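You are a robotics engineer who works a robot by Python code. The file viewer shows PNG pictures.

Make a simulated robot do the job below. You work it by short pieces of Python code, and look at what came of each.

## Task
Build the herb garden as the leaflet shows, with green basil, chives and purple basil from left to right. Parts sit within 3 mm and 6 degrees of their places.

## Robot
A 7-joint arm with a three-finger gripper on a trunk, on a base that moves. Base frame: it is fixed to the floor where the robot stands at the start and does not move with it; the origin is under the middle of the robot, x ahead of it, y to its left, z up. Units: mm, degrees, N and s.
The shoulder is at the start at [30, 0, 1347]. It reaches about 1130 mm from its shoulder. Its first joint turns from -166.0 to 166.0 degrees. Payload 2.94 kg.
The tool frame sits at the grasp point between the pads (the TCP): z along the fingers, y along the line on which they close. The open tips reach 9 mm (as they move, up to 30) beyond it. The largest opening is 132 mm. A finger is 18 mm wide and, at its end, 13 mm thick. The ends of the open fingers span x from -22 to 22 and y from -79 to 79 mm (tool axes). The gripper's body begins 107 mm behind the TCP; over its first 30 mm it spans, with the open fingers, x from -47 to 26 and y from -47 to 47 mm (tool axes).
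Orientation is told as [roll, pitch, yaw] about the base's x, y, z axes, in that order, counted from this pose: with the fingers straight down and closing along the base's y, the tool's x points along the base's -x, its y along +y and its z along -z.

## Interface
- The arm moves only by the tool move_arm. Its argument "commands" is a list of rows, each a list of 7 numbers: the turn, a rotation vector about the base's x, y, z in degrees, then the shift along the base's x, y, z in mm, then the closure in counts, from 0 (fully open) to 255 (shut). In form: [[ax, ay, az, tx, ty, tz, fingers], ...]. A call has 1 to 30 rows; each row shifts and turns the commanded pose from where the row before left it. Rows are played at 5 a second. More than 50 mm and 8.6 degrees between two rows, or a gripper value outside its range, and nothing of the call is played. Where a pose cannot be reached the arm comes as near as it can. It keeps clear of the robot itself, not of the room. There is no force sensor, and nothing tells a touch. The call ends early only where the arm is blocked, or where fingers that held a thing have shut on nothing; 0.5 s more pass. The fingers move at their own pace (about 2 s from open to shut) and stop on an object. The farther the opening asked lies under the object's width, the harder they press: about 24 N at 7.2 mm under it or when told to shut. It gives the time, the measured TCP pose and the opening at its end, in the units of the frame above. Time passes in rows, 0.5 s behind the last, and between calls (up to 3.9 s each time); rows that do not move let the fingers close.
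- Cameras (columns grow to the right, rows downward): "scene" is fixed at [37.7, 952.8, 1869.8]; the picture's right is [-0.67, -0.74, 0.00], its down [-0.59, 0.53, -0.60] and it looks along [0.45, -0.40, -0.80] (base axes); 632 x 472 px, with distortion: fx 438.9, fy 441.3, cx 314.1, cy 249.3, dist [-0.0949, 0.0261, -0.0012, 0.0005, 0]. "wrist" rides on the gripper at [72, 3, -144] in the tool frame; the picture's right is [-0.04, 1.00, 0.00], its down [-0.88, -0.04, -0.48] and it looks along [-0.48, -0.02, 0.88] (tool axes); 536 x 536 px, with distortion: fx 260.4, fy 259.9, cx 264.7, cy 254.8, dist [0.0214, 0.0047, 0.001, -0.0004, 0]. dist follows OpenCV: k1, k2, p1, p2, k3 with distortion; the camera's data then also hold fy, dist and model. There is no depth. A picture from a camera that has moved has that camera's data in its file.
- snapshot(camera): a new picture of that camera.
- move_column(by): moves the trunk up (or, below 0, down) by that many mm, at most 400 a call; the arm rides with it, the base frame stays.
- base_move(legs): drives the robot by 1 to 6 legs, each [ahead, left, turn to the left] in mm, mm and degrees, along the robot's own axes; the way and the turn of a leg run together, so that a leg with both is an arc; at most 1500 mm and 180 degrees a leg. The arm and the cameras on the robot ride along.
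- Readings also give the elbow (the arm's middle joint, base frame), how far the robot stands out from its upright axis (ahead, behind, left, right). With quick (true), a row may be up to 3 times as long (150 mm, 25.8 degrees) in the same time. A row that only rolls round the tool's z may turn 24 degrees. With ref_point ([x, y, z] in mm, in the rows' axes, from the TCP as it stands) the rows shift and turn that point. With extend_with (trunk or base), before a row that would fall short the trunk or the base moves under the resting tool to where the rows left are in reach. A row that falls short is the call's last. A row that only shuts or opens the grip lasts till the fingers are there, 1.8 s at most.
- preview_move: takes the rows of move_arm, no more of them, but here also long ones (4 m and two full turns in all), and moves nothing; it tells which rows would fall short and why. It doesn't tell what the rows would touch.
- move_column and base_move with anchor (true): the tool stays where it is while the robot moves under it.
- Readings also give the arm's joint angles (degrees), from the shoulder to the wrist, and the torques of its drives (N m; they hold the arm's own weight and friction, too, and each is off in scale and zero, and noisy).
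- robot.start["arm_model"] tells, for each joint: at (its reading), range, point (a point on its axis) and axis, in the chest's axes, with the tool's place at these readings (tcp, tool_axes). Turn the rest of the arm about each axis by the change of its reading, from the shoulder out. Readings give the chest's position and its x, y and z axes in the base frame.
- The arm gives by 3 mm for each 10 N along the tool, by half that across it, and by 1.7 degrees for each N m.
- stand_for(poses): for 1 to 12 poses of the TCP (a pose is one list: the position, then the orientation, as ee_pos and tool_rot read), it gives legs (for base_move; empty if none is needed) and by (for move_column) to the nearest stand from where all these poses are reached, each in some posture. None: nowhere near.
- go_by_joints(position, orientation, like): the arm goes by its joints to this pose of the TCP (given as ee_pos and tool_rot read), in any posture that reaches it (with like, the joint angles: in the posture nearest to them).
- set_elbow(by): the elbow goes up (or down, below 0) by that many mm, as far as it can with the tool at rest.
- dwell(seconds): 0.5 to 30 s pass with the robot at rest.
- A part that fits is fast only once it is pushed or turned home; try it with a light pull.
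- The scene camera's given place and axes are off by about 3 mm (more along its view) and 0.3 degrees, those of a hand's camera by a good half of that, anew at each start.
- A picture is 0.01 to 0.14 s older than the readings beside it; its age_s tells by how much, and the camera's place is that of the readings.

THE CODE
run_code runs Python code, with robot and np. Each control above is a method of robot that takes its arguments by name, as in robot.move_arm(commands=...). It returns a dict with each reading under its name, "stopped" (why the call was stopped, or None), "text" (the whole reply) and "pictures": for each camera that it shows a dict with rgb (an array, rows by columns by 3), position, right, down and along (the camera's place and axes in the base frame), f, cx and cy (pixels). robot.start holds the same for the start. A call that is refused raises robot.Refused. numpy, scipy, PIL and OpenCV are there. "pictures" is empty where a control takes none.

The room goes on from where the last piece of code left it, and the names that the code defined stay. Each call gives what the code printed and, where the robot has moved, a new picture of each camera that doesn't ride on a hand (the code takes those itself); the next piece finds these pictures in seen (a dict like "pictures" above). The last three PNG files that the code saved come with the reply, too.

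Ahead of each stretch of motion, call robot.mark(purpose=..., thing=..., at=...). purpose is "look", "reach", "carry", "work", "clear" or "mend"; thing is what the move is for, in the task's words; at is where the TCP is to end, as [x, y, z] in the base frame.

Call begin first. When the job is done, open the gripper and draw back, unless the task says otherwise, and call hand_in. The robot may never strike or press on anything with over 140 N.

Request:
begin()

```text
The code runs in /workdir/runs/start0.
time: 0.0
ee_pos: [478.5, -241.3, 1137.6]
tool_rot: [0.1, 0.1, 0.0]
width: 132.2
joint angles: [28.4, 11.5, 28.6, 102.4, 0.1, 37.4, -28.5]
joint torques: [1.87, -24.86, -16.99, -10.79, 0.28, 0.04, -0.17]
elbow: [225.3, -103.4, 1709.3]
trunk travel left (down, up): [-411.0, 129.0]
robot x, y, heading: [1.7, 0.2, 0.1]
stands out: [545.0, 270.0, 277.0, 330.0]
chest position: [5.4, -0.3, 1346.6]
chest axes: [[1.0, 0.0, -0.0039], [0.0, 1.0, 0.0009], [0.0039, -0.0009, 1.0]]
at 0 s; pictures: scene
```

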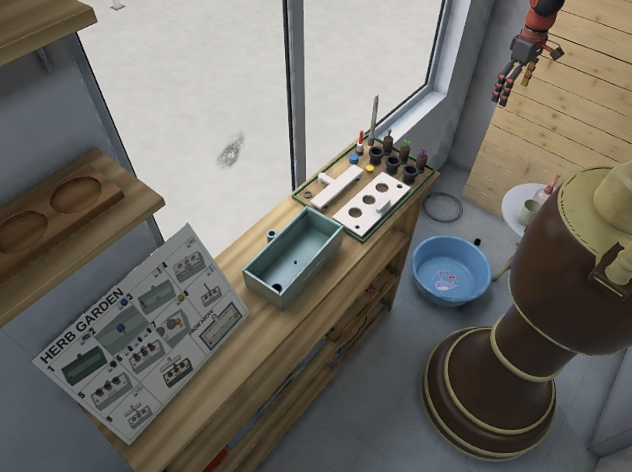

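```python
import cv2, json
from PIL import Image
print({k:v for k,v in robot.start.items() if k not in('pictures',)})
s=robot.snapshot(camera='scene'); w=robot.snapshot(camera='wrist')
print(s.keys()); 
S0=s['pictures']['scene']; W0=w['pictures']['wrist']
print({k:v for k,v in S0.items() if k!='rgb'});print({k:v for k,v in W0.items() if k!='rgb'})
def crop(p,box,sc,name):
    im=p['rgb'] if isinstance(p,dict) else p
    x0,y0,x1,y1=box
    o=cv2.resize(np.ascontiguousarray(im[y0:y1,x0:x1]),None,fx=sc,fy=sc,interpolation=cv2.INTER_CUBIC)
    Image.fromarray(o).save(name)
crop(S0,(20,210,260,450),5,'a.png')
crop(S0,(230,85,450,315),5,'b.png')
crop(W0,(0,0,536,536),2,'c.png')
```

```text
{'stopped': None, 'text': 'time: 0.0\nee_pos: [478.5, -241.3, 1137.6]\ntool_rot: [0.1, 0.1, 0.0]\nwidth: 132.2\njoint angles: [28.4, 11.5, 28.6, 102.4, 0.1, 37.4, -28.5]\njoint torques: [1.87, -24.86, -16.99, -10.79, 0.28, 0.04, -0.17]\nelbow: [225.3, -103.4, 1709.3]\ntrunk travel left (down, up): [-411.0, 129.0]\nrobot x, y, heading: [1.7, 0.2, 0.1]\nstands out: [545.0, 270.0, 277.0, 330.0]\nchest position: [5.4, -0.3, 1346.6]\nchest axes: [[1.0, 0.0, -0.0039], [0.0, 1.0, 0.0009], [0.0039, -0.0009, 1.0]]', 'time': 0.0, 'ee_pos': [478.5, -241.3, 1137.6], 'tool_rot': [0.1, 0.1, 0.0], 'width': 132.2, 'joint angles': [28.4, 11.5, 28.6, 102.4, 0.1, 37.4, -28.5], 'joint torques': [1.87, -24.86, -16.99, -10.79, 0.28, 0.04, -0.17], 'elbow': [225.3, -103.4, 1709.3], 'trunk travel left (down, up)': [-411.0, 129.0], 'robot x, y, heading': [1.7, 0.2, 0.1], 'stands out': [545.0, 270.0, 277.0, 330.0], 'chest position': [5.4, -0.3, 1346.6], 'chest axes': [[1.0, 0.0, -0.0039], [0.0, 1.0, 0.0009], [0.0039, -0.0009, 1.0]], 'arm_model': {'at': [28.43, 11.5, 28.58, 102.36, 0.12, 37.41, -28.52], 'range': [[-164.0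, 164.0], [-84.0, 118.0], [-26.0, 95.0], [2.0, 147.0], [-164.0, 164.0], [-115.0, 115.0], [-172.0, 172.0]], 'point': [[25.4, 1.0, -176.8], [24.8, 1.1, 1.2], [63.1, -19.9, 220.5], [217.1, -103.5, 365.4], [317.2, -157.6, 286.5], [468.5, -239.2, 64.6], [469.0, -239.3, -5.4]], 'axis': [[0.0039, -0.0009, -1.0], [0.4761, 0.8794, 0.0011], [0.4761, 0.8794, 0.0011], [0.4761, 0.8794, 0.0011], [0.5391, -0.2909, -0.7904], [0.4775, 0.8786, 0.0024], [0.0068, -0.001, -1.0]], 'slides': [False, False, False, False, False, False, False], 'tcp': [470.4, -239.5, -203.4], 'tool_axes': [[-1.0, 0.0, -0.0068], [0.0, 1.0, -0.001], [0.0068, -0.001, -1.0]]}}
dict_keys(['stopped', 'text', 'taken', 'pictures'])
{'position': array([  37.7,  952.8, 1869.8]), 'right': array([-0.6677, -0.7445,  0.    ]), 'down': array([-0.594 ,  0.5328, -0.6027]), 'along': array([ 0.4487, -0.4024, -0.798 ]), 'f': 438.9, 'cx': 314.1, 'cy': 249.3, 'fy': 441.3, 'dist': array([-0.0949,  0.0261, -0.0012,  0.0005,  0.    ]), 'model': 'radial', 'age_s': 0.04}
{'position': array([ 408.5, -238.3, 1280.6]), 'right': array([0.0434, 0.9991, 0.0016]), 'down': array([ 0.8792, -0.0389,  0.4749]), 'along': array([ 0.4746, -0.0192, -0.88  ]), 'f': 260.4, 'cx': 264.7, 'cy': 254.8, 'fy': 259.9, 'dist': array([ 0.0214,  0.0047,  0.001 , -0.0004,  0.    ]), 'model': 'radial', 'age_s': 0.033}
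at 0 s; pictures: a.png, b.png, c.png
```

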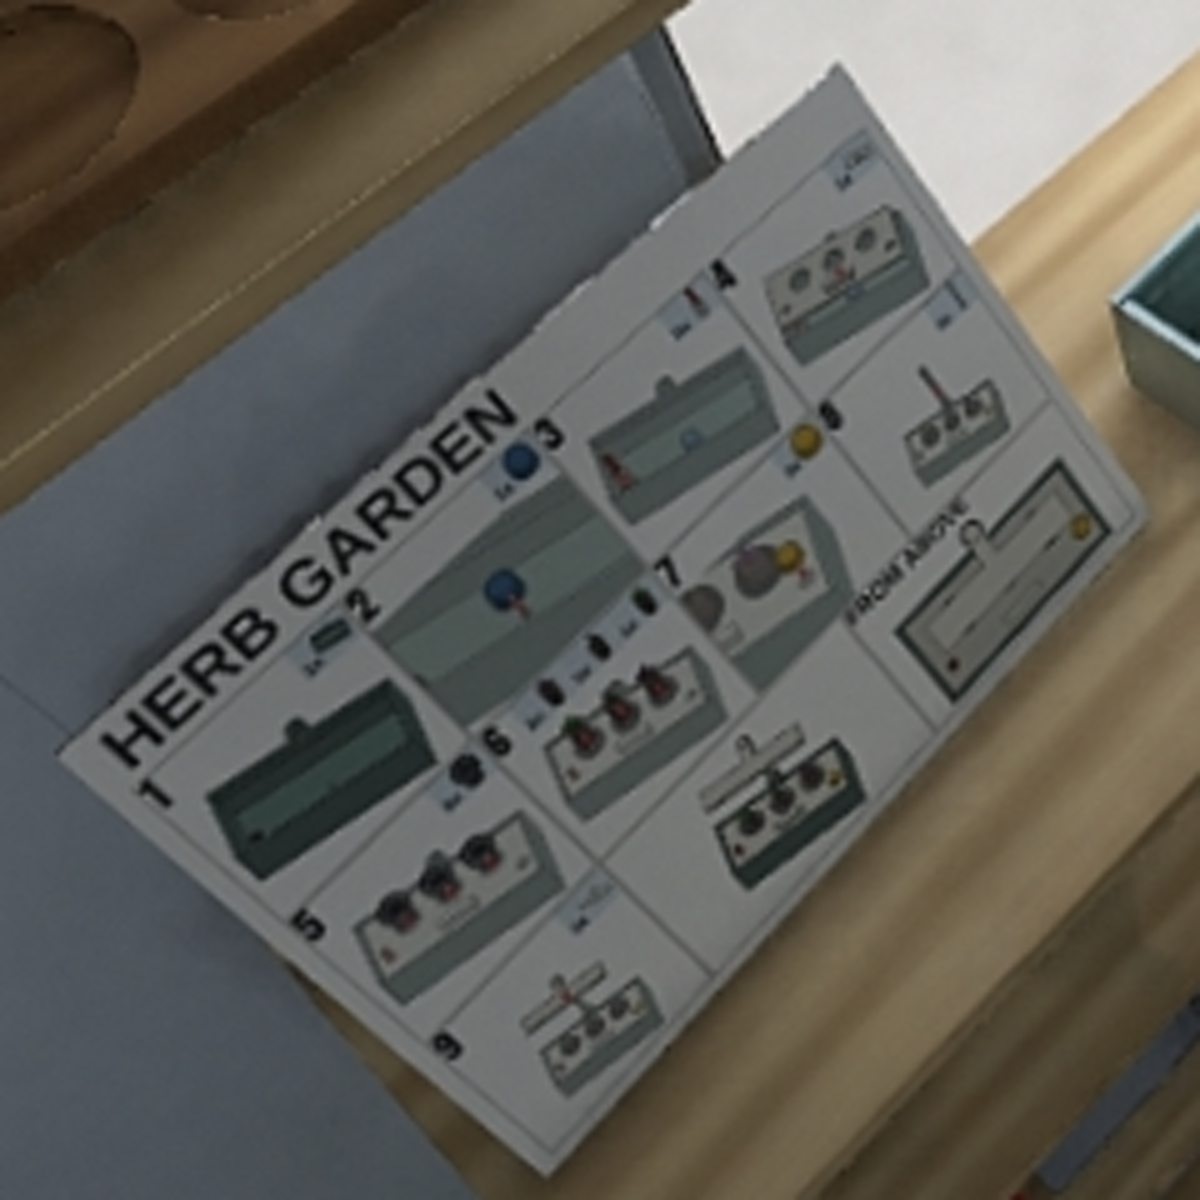

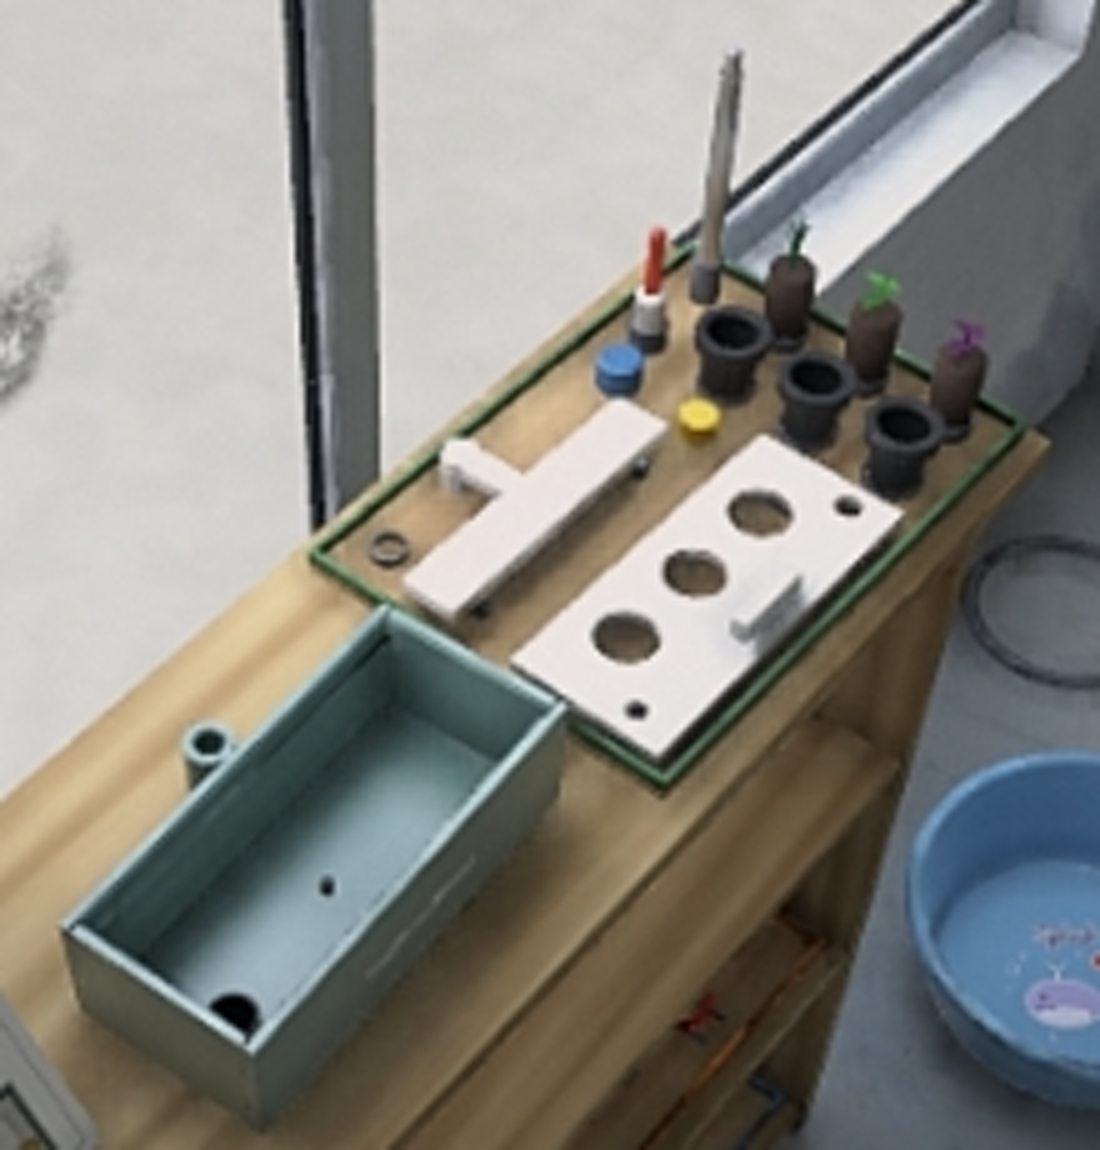

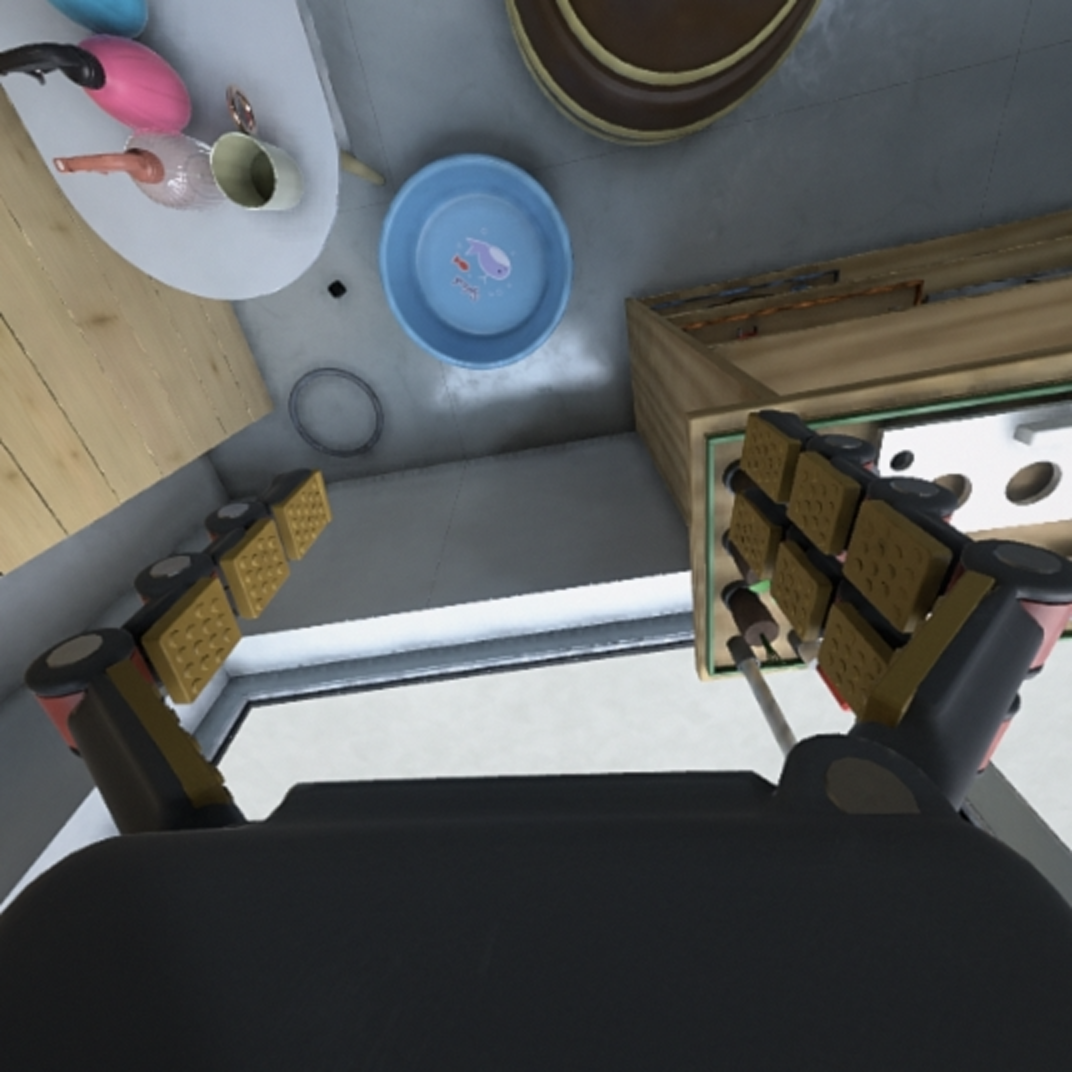

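```python
def avg(cam,n=8):
    ps=[robot.snapshot(camera=cam)['pictures'][cam] for _ in range(n)]
    p=dict(ps[-1]); a=np.mean([q['rgb'].astype(np.float32) for q in ps],0); p['rgbf']=a; p['rgb']=np.clip(a+.5,0,255).astype(np.uint8)
    p['sd']=float(np.std([q['rgb'].astype(np.float32) for q in ps],0).mean())
    return p
S0=avg('scene',16); print(S0['sd'])
src=np.float32([[20+57/5,210+752/5],[20+838/5,210+62/5],[20+1150/5,210+515/5],[20+550/5,210+1178/5]])-0.4
dst=np.float32([[0,0],[1800,0],[1800,1260],[0,1260]])
H=cv2.getPerspectiveTransform(src,dst)
L=cv2.warpPerspective(S0['rgbf'],H,(1800,1260),flags=cv2.INTER_LANCZOS4)
L=np.clip(L*1.9,0,255).astype(np.uint8)
Image.fromarray(L).save('a.png')
crop(S0,(330,88,445,200),10,'b.png')
crop(S0,(285,150,415,250),9,'c.png')
```

```text
0.7289385199546814
at 0 s; pictures: a.png, b.png, c.png
```

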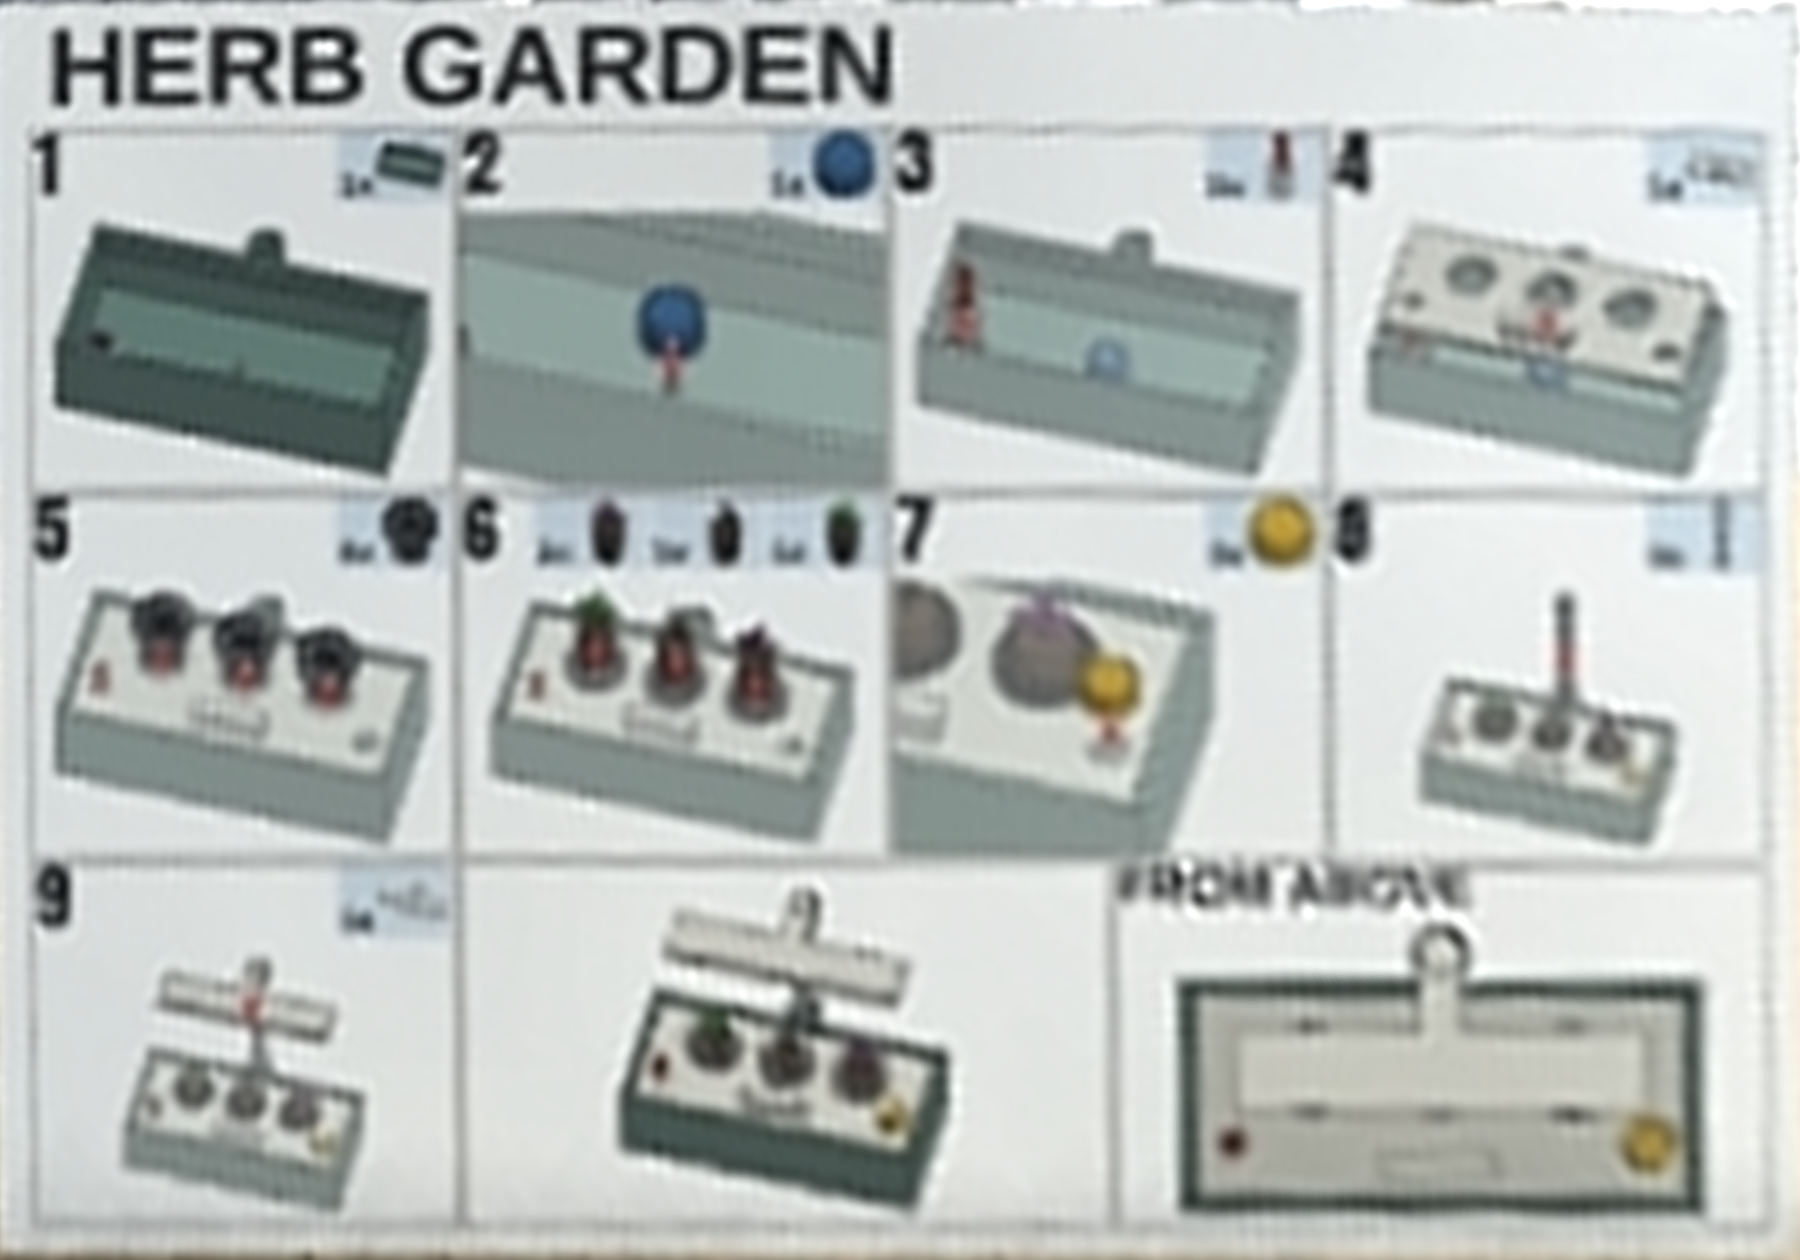

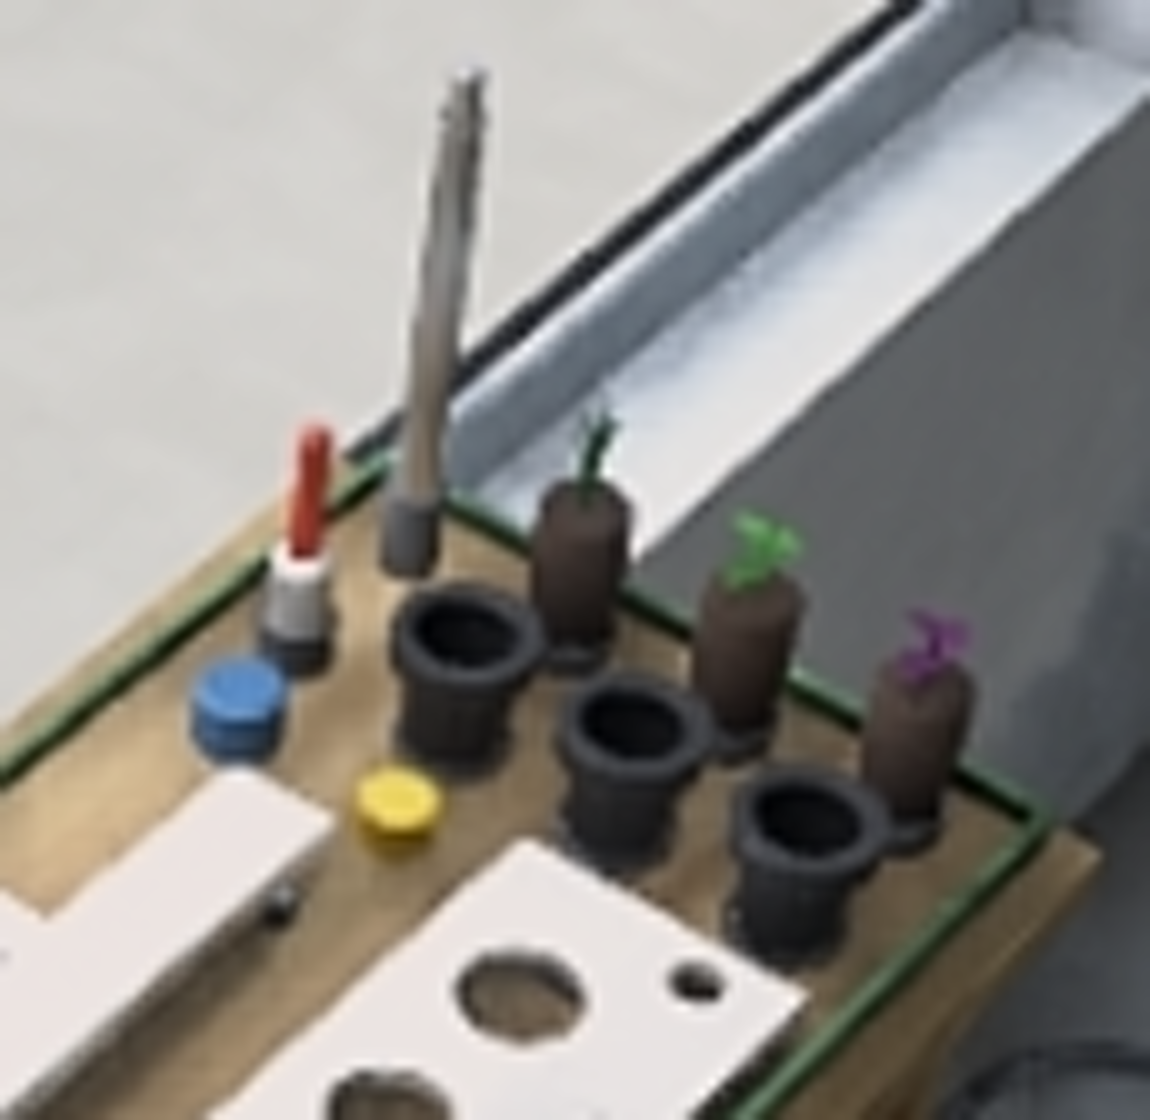

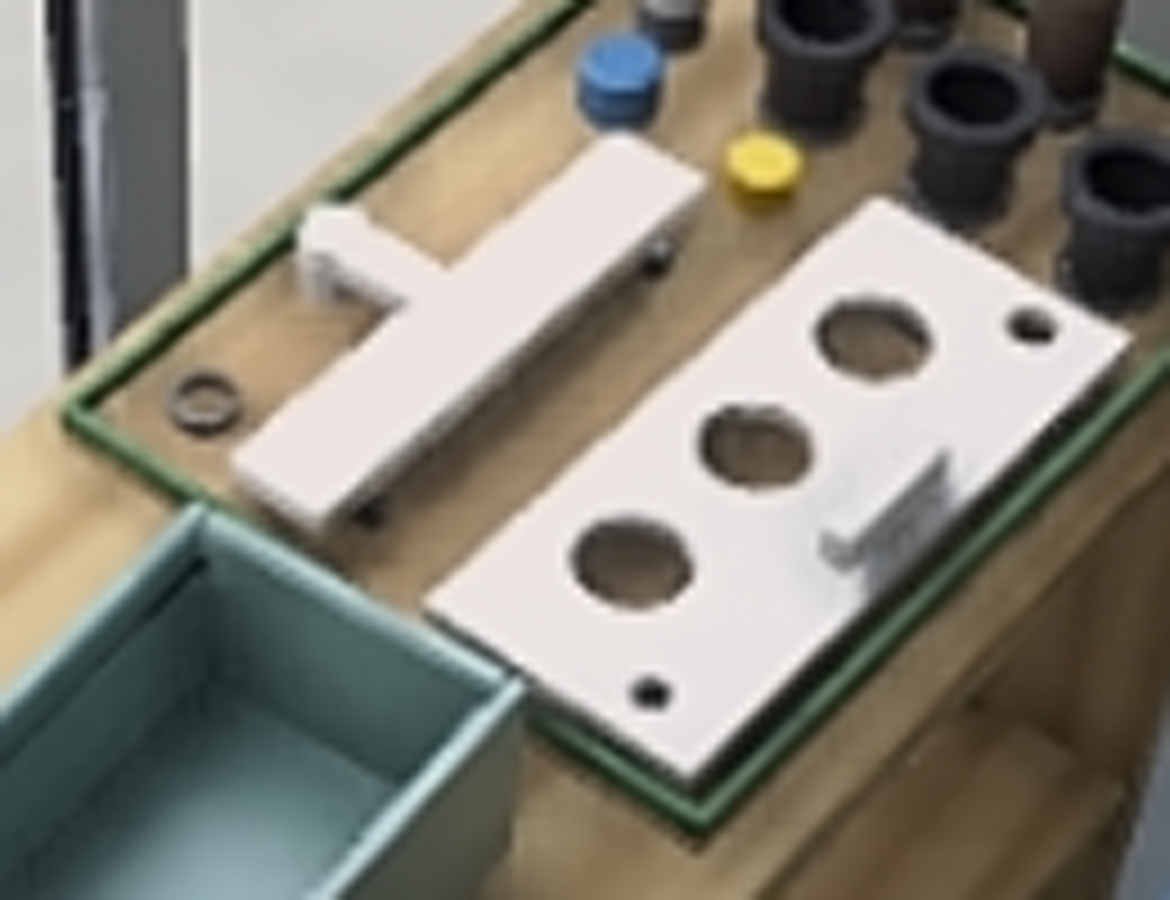

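```python
from scipy.spatial.transform import Rotation as Rot
from scipy.optimize import least_squares
np.set_printoptions(precision=1,suppress=True,linewidth=160)
def Kof(p): return np.array([[p['f'],0,p['cx']],[0,p['fy'],p['cy']],[0,0,1.]])
def Rc(p):
    M=np.array([p['right'],p['down'],p['along']],float).T
    u,s,vt=np.linalg.svd(M); return u@vt
def ray(p,uv):
    n=cv2.undistortPointsIter(np.array([[uv]],float),Kof(p),np.array(p['dist'],float),None,None,(3,50,1e-9))[0,0]
    d=Rc(p)@np.array([n[0],n[1],1.]); return np.array(p['position'],float),d/np.linalg.norm(d)
def onz(p,uv,z):
    o,d=ray(p,uv); return o+d*(z-o[2])/d[2]
def proj(p,P):
    P=np.atleast_2d(np.array(P,float)); Q=(P-p['position'])@Rc(p)
    x=Q[:,0]/Q[:,2]; y=Q[:,1]/Q[:,2]; k1,k2,p1,p2,k3=p['dist']; r2=x*x+y*y
    g=1+k1*r2+k2*r2**2+k3*r2**3
    return np.c_[p['f']*(x*g+2*p1*x*y+p2*(r2+2*x*x))+p['cx'],p['fy']*(y*g+p1*(r2+2*y*y)+2*p2*x*y)+p['cy']]
def tri(obs):
    A=np.zeros((3,3));b=np.zeros(3);rs=[]
    for p,uv in obs:
        o,d=ray(p,uv);M=np.eye(3)-np.outer(d,d);A+=M;b+=M@o;rs.append((o,M))
    X=np.linalg.solve(A,b); return X,np.array([np.linalg.norm(M@(X-o)) for o,M in rs])
def uv(box,sc,x,y): return (box[0]+(x+.5)/sc-.5,box[1]+(y+.5)/sc-.5)
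W0=avg('wrist')
try:
    ray(S0,(1,1))
except Exception as e:
    print(e)
    def ray(p,uv):
        x0=(uv[0]-p['cx'])/p['f'];y0=(uv[1]-p['cy'])/p['fy'];x,y=x0,y0;k1,k2,p1,p2,k3=p['dist']
        for _ in range(30):
            r2=x*x+y*y;g=1+k1*r2+k2*r2**2+k3*r2**3
            x,y=(x0-2*p1*x*y-p2*(r2+2*x*x))/g,(y0-p1*(r2+2*y*y)-2*p2*x*y)/g
        d=Rc(p)@np.array([x,y,1.]); return np.array(p['position'],float),d/np.linalg.norm(d)
B=lambda x,y:uv((330,88),10,x,y); C=lambda x,y:uv((285,150),9,x,y); Wv=lambda x,y:uv((0,0),2,x,y); B5=lambda x,y:uv((230,85),5,x,y)
print('table corner',tri([(S0,B(1102,853)),(W0,Wv(689,414))]))
print('tray corner',tri([(S0,B(1048,815)),(W0,Wv(708,437))]))
print('fill hole',tri([(S0,C(1031,326)),(W0,Wv(902,460))]))
print('mid hole',tri([(S0,C(755,447)),(W0,Wv(1033,483))]))
print('lid corner',tri([(S0,C(1133,337)),(W0,Wv(882,429))]))
print('chive top',tri([(S0,B(585,500)),(W0,Wv(762,633))]))
print('post holder top',tri([(S0,B(413,505)),(W0,Wv(745,658))]))
crop(W0,(336,190,536,390),5,'a.png')
crop(S0,(235,200,350,315),10,'b.png')
crop(S0,(0,0,632,472),2.5,'c.png')
```

```text
table corner (array([ 564.6, -103.1,  839.2]), array([7.3, 7.3]))
tray corner (array([581.2, -88.9, 853.5]), array([7.1, 7.1]))
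fill hole (array([602.9,  73.2, 866.4]), array([5.2, 5.2]))
mid hole (array([629.2, 189.9, 865.9]), array([4.3, 4.3]))
lid corner (array([574.6,  49.2, 865.9]), array([5.7, 5.7]))
chive top (array([757. , -35.3, 907.7]), array([6.3, 6.3]))
post holder top (array([825.5, -27. , 869.2]), array([5.7, 5.7]))
at 0 s; pictures: a.png, b.png, c.png
```

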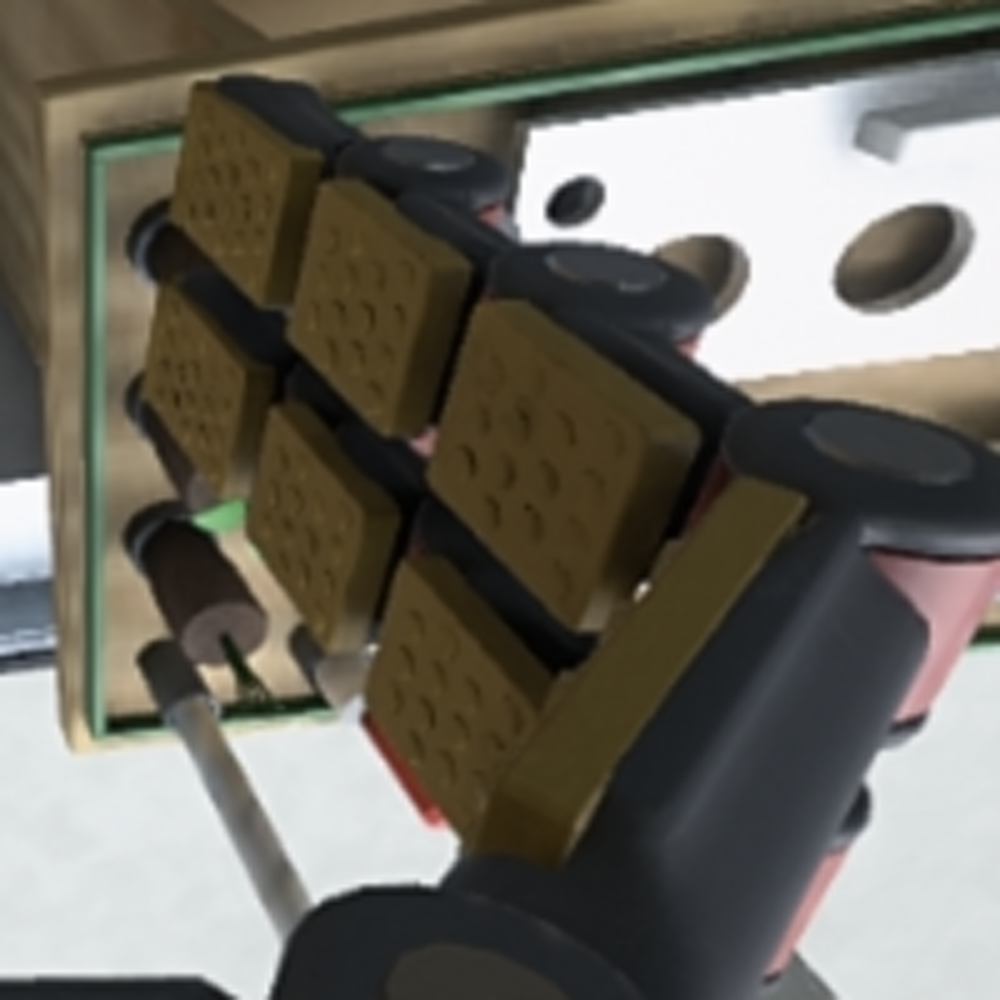

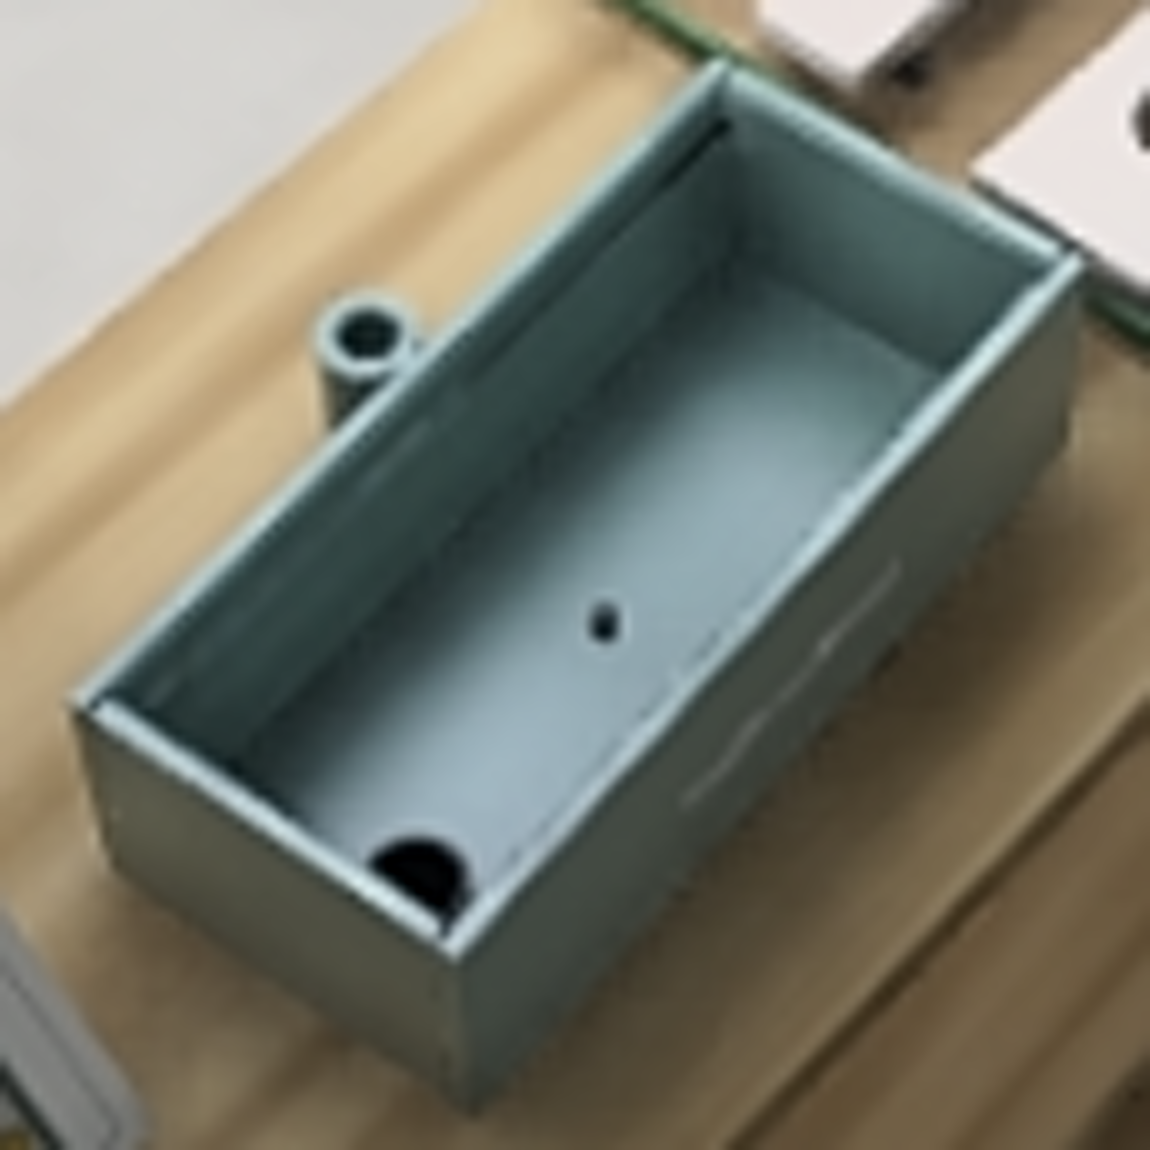

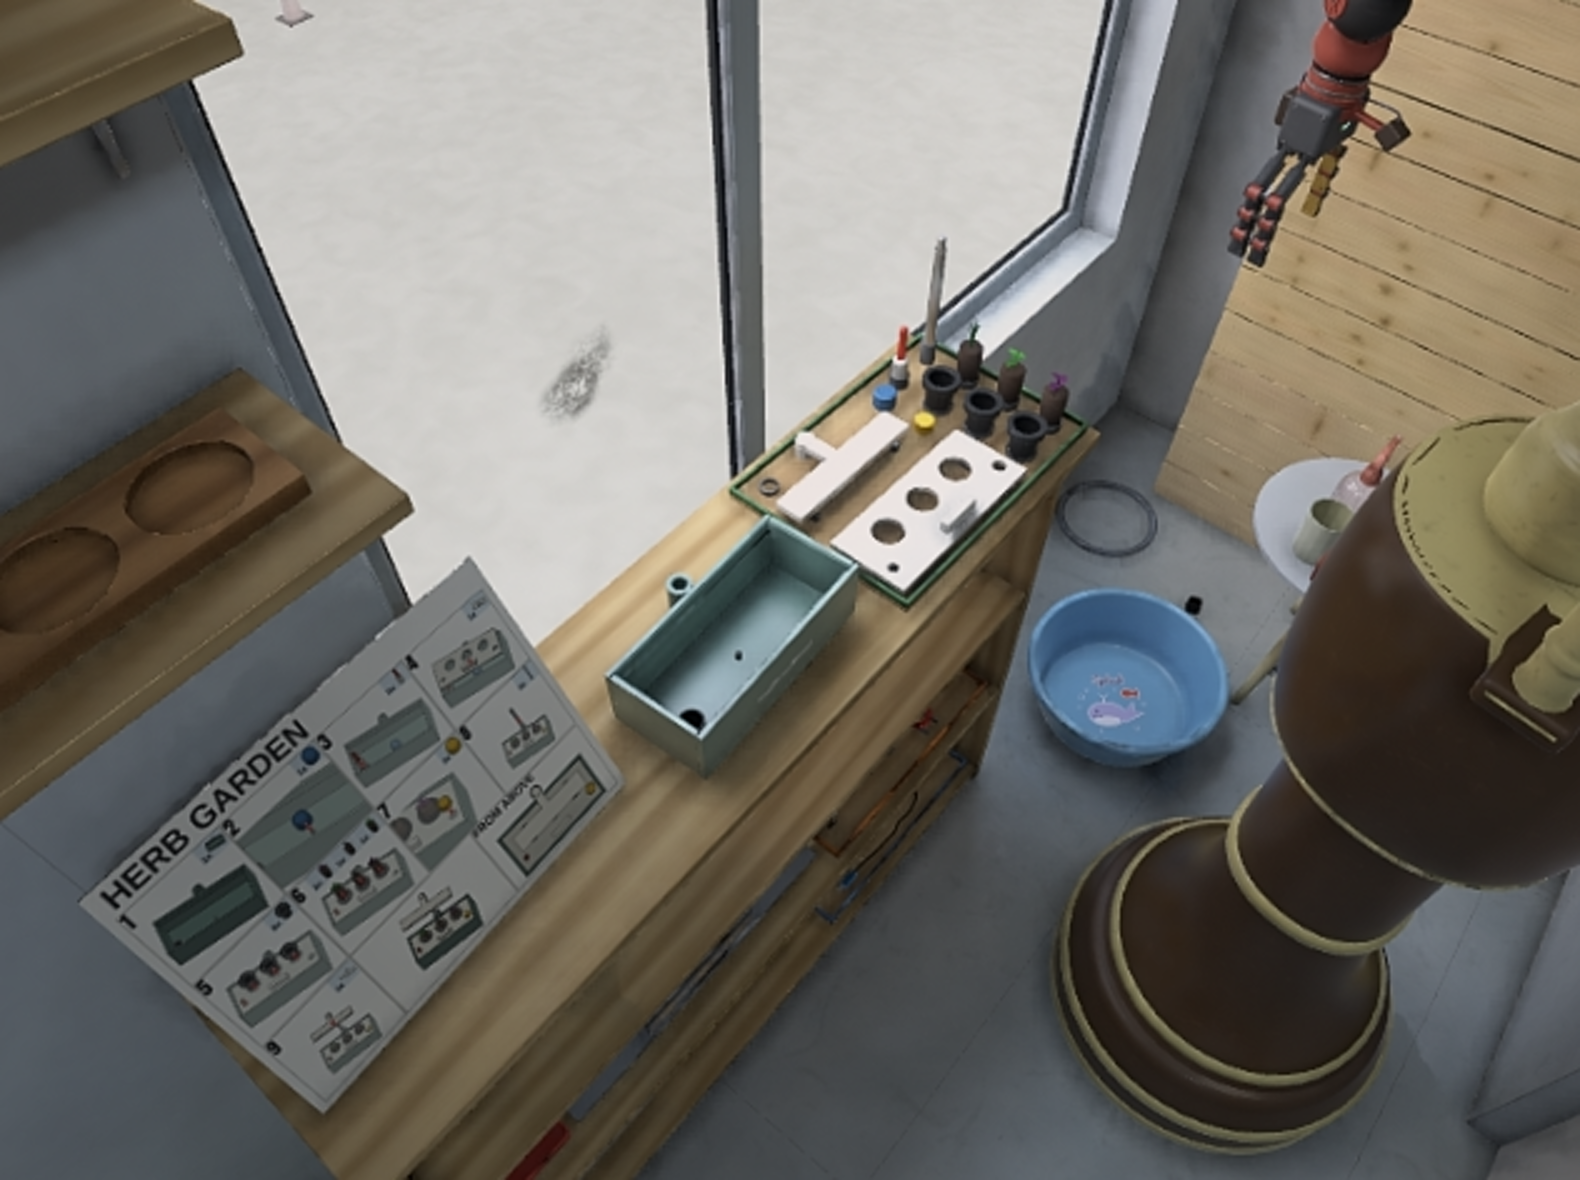

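```python
T=lambda x,y:uv((235,200),10,x,y); F=lambda x,y:uv((0,0),2.5,x,y)
zt=843
def hgt(p,base,top,z):
    b=onz(p,base,z); o,d=ray(p,top); t=((b-o)[:2]@d[:2])/(d[:2]@d[:2]); return b,o+t*d
print('tank FL',hgt(S0,T(472,1112),T(455,958),zt))
print('tank BL',hgt(S0,T(112,865),T(70,700),zt))
print('tank FR',hgt(S0,T(1065,450),T(1087,260),zt))
for n,q in dict(FL=(455,958),BL=(70,700),BR=(720,58),FR=(1087,260),sock=(368,333)).items(): print(n,onz(S0,T(*q),zt+85))
print('peg',onz(S0,T(603,625),zt+8),'well',onz(S0,T(420,880),zt+8))
for n,(b,t) in dict(post=((410,555),(468,75)),flo=((297,648),(317,430)),blue=((238,735),(240,688)),yel=((397,845),(399,798)),pot1=((452,735),(468,632)),pot2=((615,825),(637,722)),pot3=((785,925),(812,818)),chv=((575,645),(587,505)),grn=((735,730),(755,595)),pur=((900,822),(925,682))).items():
    print(n,hgt(S0,B(*b),B(*t),zt+4))
for n,q in dict(l1=(232,462),l2=(320,518),l3=(708,178),l4=(622,130),hub=(332,225)).items(): print(n,onz(S0,C(*q),zt+40))
for n,q in dict(d1=(424,603),d2=(688,778),d3=(1133,337),d4=(878,198),ring=(205,405)).items(): print(n,onz(S0,C(*q),zt+22))
print('bench',onz(S0,F(400,1178),zt),onz(S0,F(1100,432),zt),onz(S0,F(540,643),zt),onz(S0,F(905,342),zt))
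print('leaflet',onz(S0,F(625,782),zt),onz(S0,F(325,1112),zt))
def ortho(p,z,x0,x1,y0,y1,sc):
    ys=np.arange(y1,y0,-1/sc); xs=np.arange(x1,x0,-1/sc); Y,X=np.meshgrid(ys,xs)
    U=proj(p,np.c_[X.ravel(),Y.ravel(),np.full(X.size,z)]).astype(np.float32).reshape(*X.shape,2)
    return cv2.remap(p['rgb'],U[...,0],U[...,1],cv2.INTER_CUBIC)
Image.fromarray(ortho(S0,zt,400,1000,-150,900,1.5)).save('a.png')
crop(S0,(480,0,580,115),9,'b.png')
```

```text
tank FL (array([520.9, 635.1, 843. ]), array([520.6, 634.7, 921.6]))
tank BL (array([647. , 660.5, 843. ]), array([647.3, 661.3, 923.6]))
tank FR (array([574.9, 364. , 843. ]), array([573.5, 362.7, 929.8]))
FL [517.3 636.9 928. ]
BL [644.5 662.6 928. ]
BR [700.6 387.8 928. ]
FR [574.5 361.6 928. ]
sock [688.6 528.1 928. ]
peg [613.5 510.1 851. ] well [582.1 602.5 851. ]
post (array([831.7, -32. , 847. ]), array([ 832.1,  -31.7, 1044.6]))
flo (array([823.4,  34.6, 847. ]), array([823.9,  35.1, 941.2]))
blue (array([805.2,  82.3, 847. ]), array([805.7,  82.9, 868. ]))
yel (array([730.6,  81.1, 847. ]), array([731.6,  81.9, 867.9]))
pot1 (array([755.9,  26.8, 847. ]), array([755.5,  26.5, 892.8]))
pot2 (array([688. ,  18.2, 847. ]), array([687.2,  17.6, 893. ]))
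pot3 (array([617.8,  11.6, 847. ]), array([617.1,  11.2, 895. ]))
chv (array([759.3, -40.3, 847. ]), array([762.3, -38.1, 908.1]))
grn (array([692.4, -49.1, 847. ]), array([694.5, -47.7, 906.1]))
pur (array([624.3, -56.4, 847. ]), array([627. , -54.8, 908.1]))
l1 [738.4 339.9 883. ]
l2 [699.3 334.9 883. ]
l3 [728.2 117.2 883. ]
l4 [767.2 122.5 883. ]
hub [801.3 236.  883. ]
d1 [659.4 323.5 865. ]
d2 [546.9 311.  865. ]
d3 [581.5  46.8 865. ]
d4 [691.5  62.5 865. ]
ring [778.  317.7 865. ]
bench [ 391.1 1088.6  843. ] [ 571.9 -102.1  843. ] [785.6 666.5 843. ] [881.9 -38.4 843. ]
leaflet [573.5 702.1 843. ] [ 483.9 1112.   843. ]
at 0 s; pictures: a.png, b.png
```

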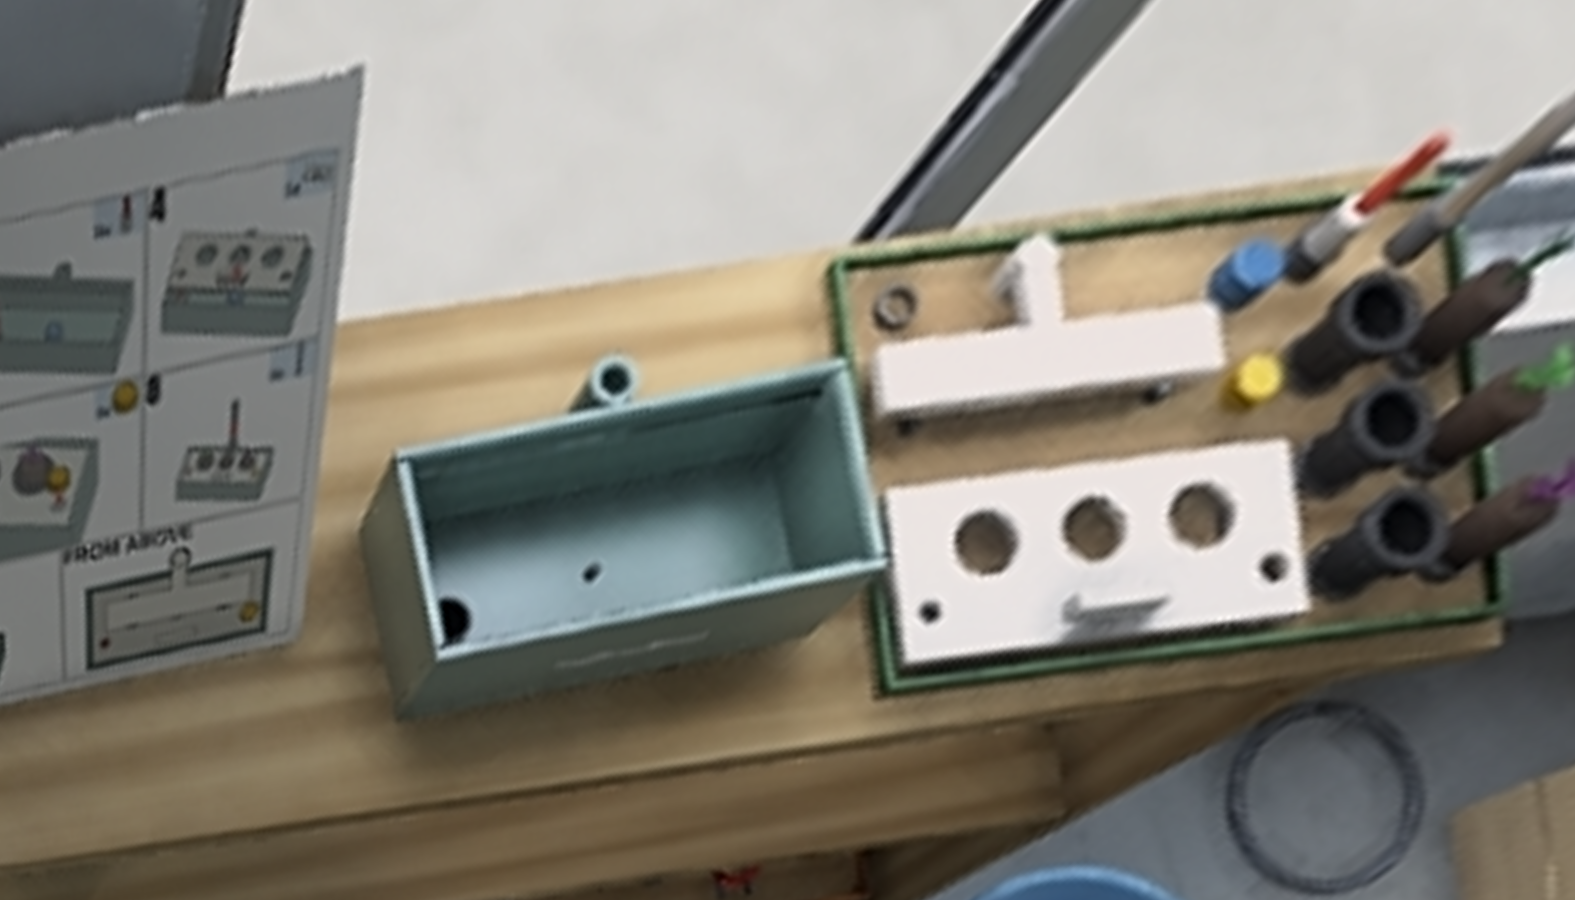

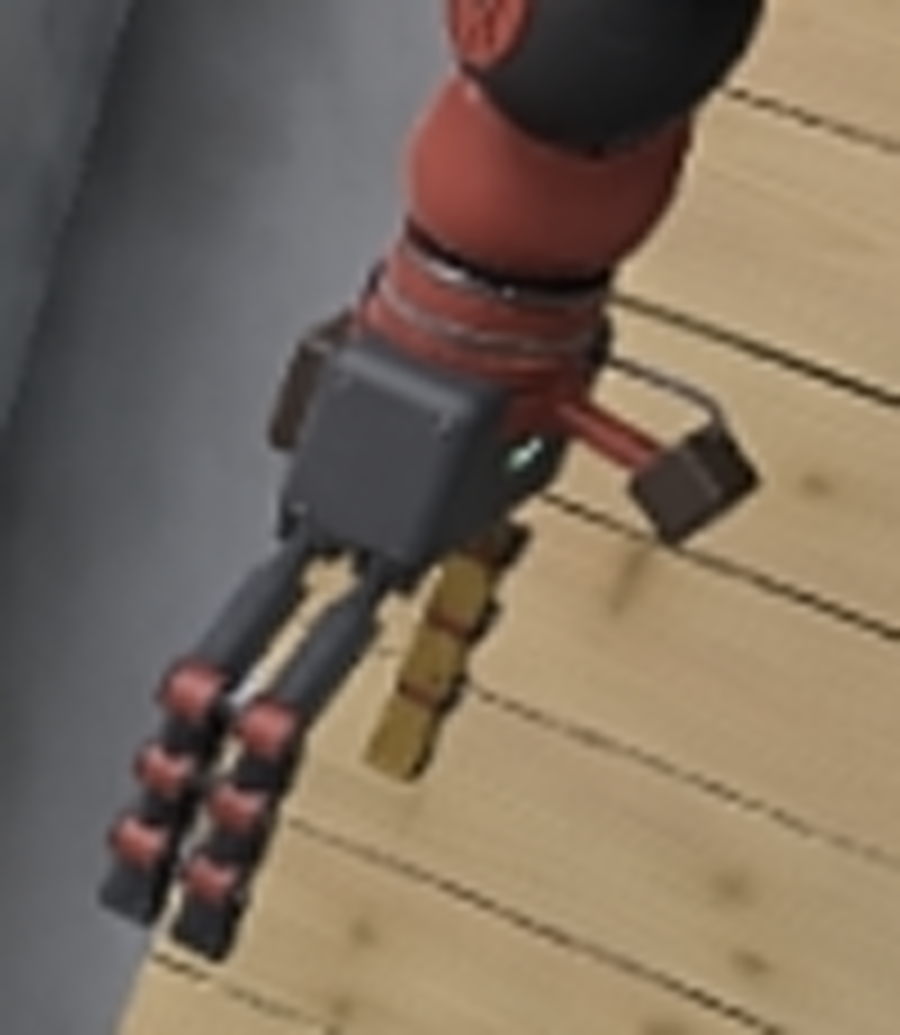

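```python
print('basin',onz(S0,F(1125,705),10),'door',onz(S0,F(1470,1125),0),'bench foot',onz(S0,F(978,778),0),onz(S0,F(640,1178),0))
print('sill',tri([(S0,F(1115,238)),(W0,Wv(222,650))]),tri([(S0,F(1063,210)),(W0,Wv(250,708))]))
print('wall floor',onz(W0,Wv(630,432),0),onz(W0,Wv(335,482),0))
print(robot.stand_for(poses=[[805,82,880,0,0,8],[832,-32,1100,0,0,8],[689,528,1150,0,0,12],[582,602,930,0,0,12],[580,185,900,0,0,98]]))
```

```text
basin [ 471.1 -360.3   10. ] door [-435.4 -141.     0. ] bench foot [563.  -18.6  -0. ] [431.3 909.6   0. ]
sill (array([ 985.5, -754.6,  650.4]), array([5., 5.])) (array([1107.7, -742.3,  658.2]), array([4.1, 4.1]))
wall floor [880.9   2.1   0. ] [ 989.1 -788.9    0. ]
{'stopped': None, 'text': 'legs: [[150.0, 75.0, 0.0]]\nby: 0.0', 'legs': [[150.0, 75.0, 0.0]], 'by': 0.0, 'pictures': {}}
at 0 s; pictures: scene
```

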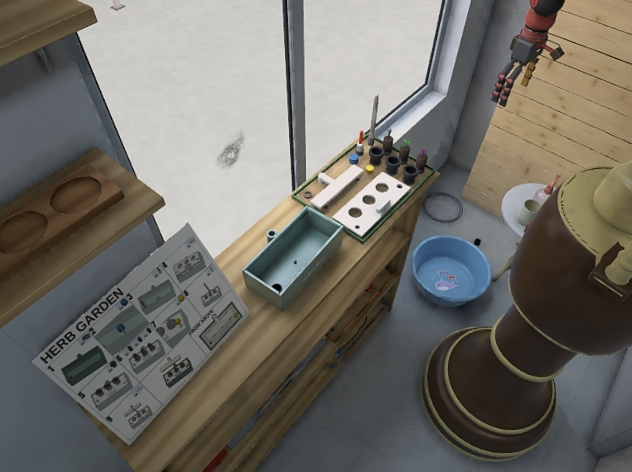

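```python
R0=np.diag([-1.,1,-1])
def Rtool(rpy): return Rot.from_euler('xyz',rpy,degrees=True).as_matrix()@R0
V={}
last=dict(robot.start)
def look(name,n=6):
    p=avg('wrist',n); p['ee']=np.array(last['ee_pos'],float); p['rpy']=np.array(last['tool_rot'],float); p['w']=last['width']; p['q']=last['joint angles']; V[name]=p
    p['scene']=avg('scene',4)
    return p
W0['ee']=np.array(last['ee_pos']);W0['rpy']=np.array(last['tool_rot']);W0['w']=last['width'];W0['scene']=S0;V['w0']=W0
robot.mark(purpose='reach',thing='blue part',at=[618,-11,1138])
last=robot.base_move(legs=[[140,230,0]])
print(last['text'])
p=look('w1'); crop(p,(0,0,536,536),2.5,'a.png')
print({k:v for k,v in p.items() if k not in('rgb','rgbf','scene')})
```

```text
time: 2.4
ee_pos: [619.0, -12.2, 1136.9]
tool_rot: [0.1, 0.2, 0.3]
width: 132.2
joint angles: [28.4, 11.6, 28.6, 102.3, 0.1, 37.5, -28.5]
joint torques: [2.92, -26.08, -16.76, -11.18, 0.57, -0.17, -0.24]
elbow: [362.0, 123.6, 1710.0]
trunk travel left (down, up): [-411.0, 129.0]
robot x, y, heading: [137.3, 225.0, 0.2]
stands out: [547.0, 292.0, 278.0, 329.0]
chest position: [144.9, 227.7, 1345.1]
chest axes: [[1.0, 0.0036, -0.0045], [-0.0036, 1.0, 0.0004], [0.0045, -0.0004, 1.0]]
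{'position': array([ 548.3,   -7.9, 1281. ]), 'right': array([0., 1., 0.]), 'down': array([ 0.9, -0. ,  0.5]), 'along': array([ 0.5, -0. , -0.9]), 'f': 260.4, 'cx': 264.7, 'cy': 254.8, 'fy': 259.9, 'dist': array([ 0.,  0.,  0., -0.,  0.]), 'model': 'radial', 'age_s': 0.049, 'sd': 2.070749521255493, 'ee': array([ 619. ,  -12.2, 1136.9]), 'rpy': array([0.1, 0.2, 0.3]), 'w': 132.2, 'q': [28.4, 11.6, 28.6, 102.3, 0.1, 37.5, -28.5]}
at 2 s; pictures: scene, a.png
```

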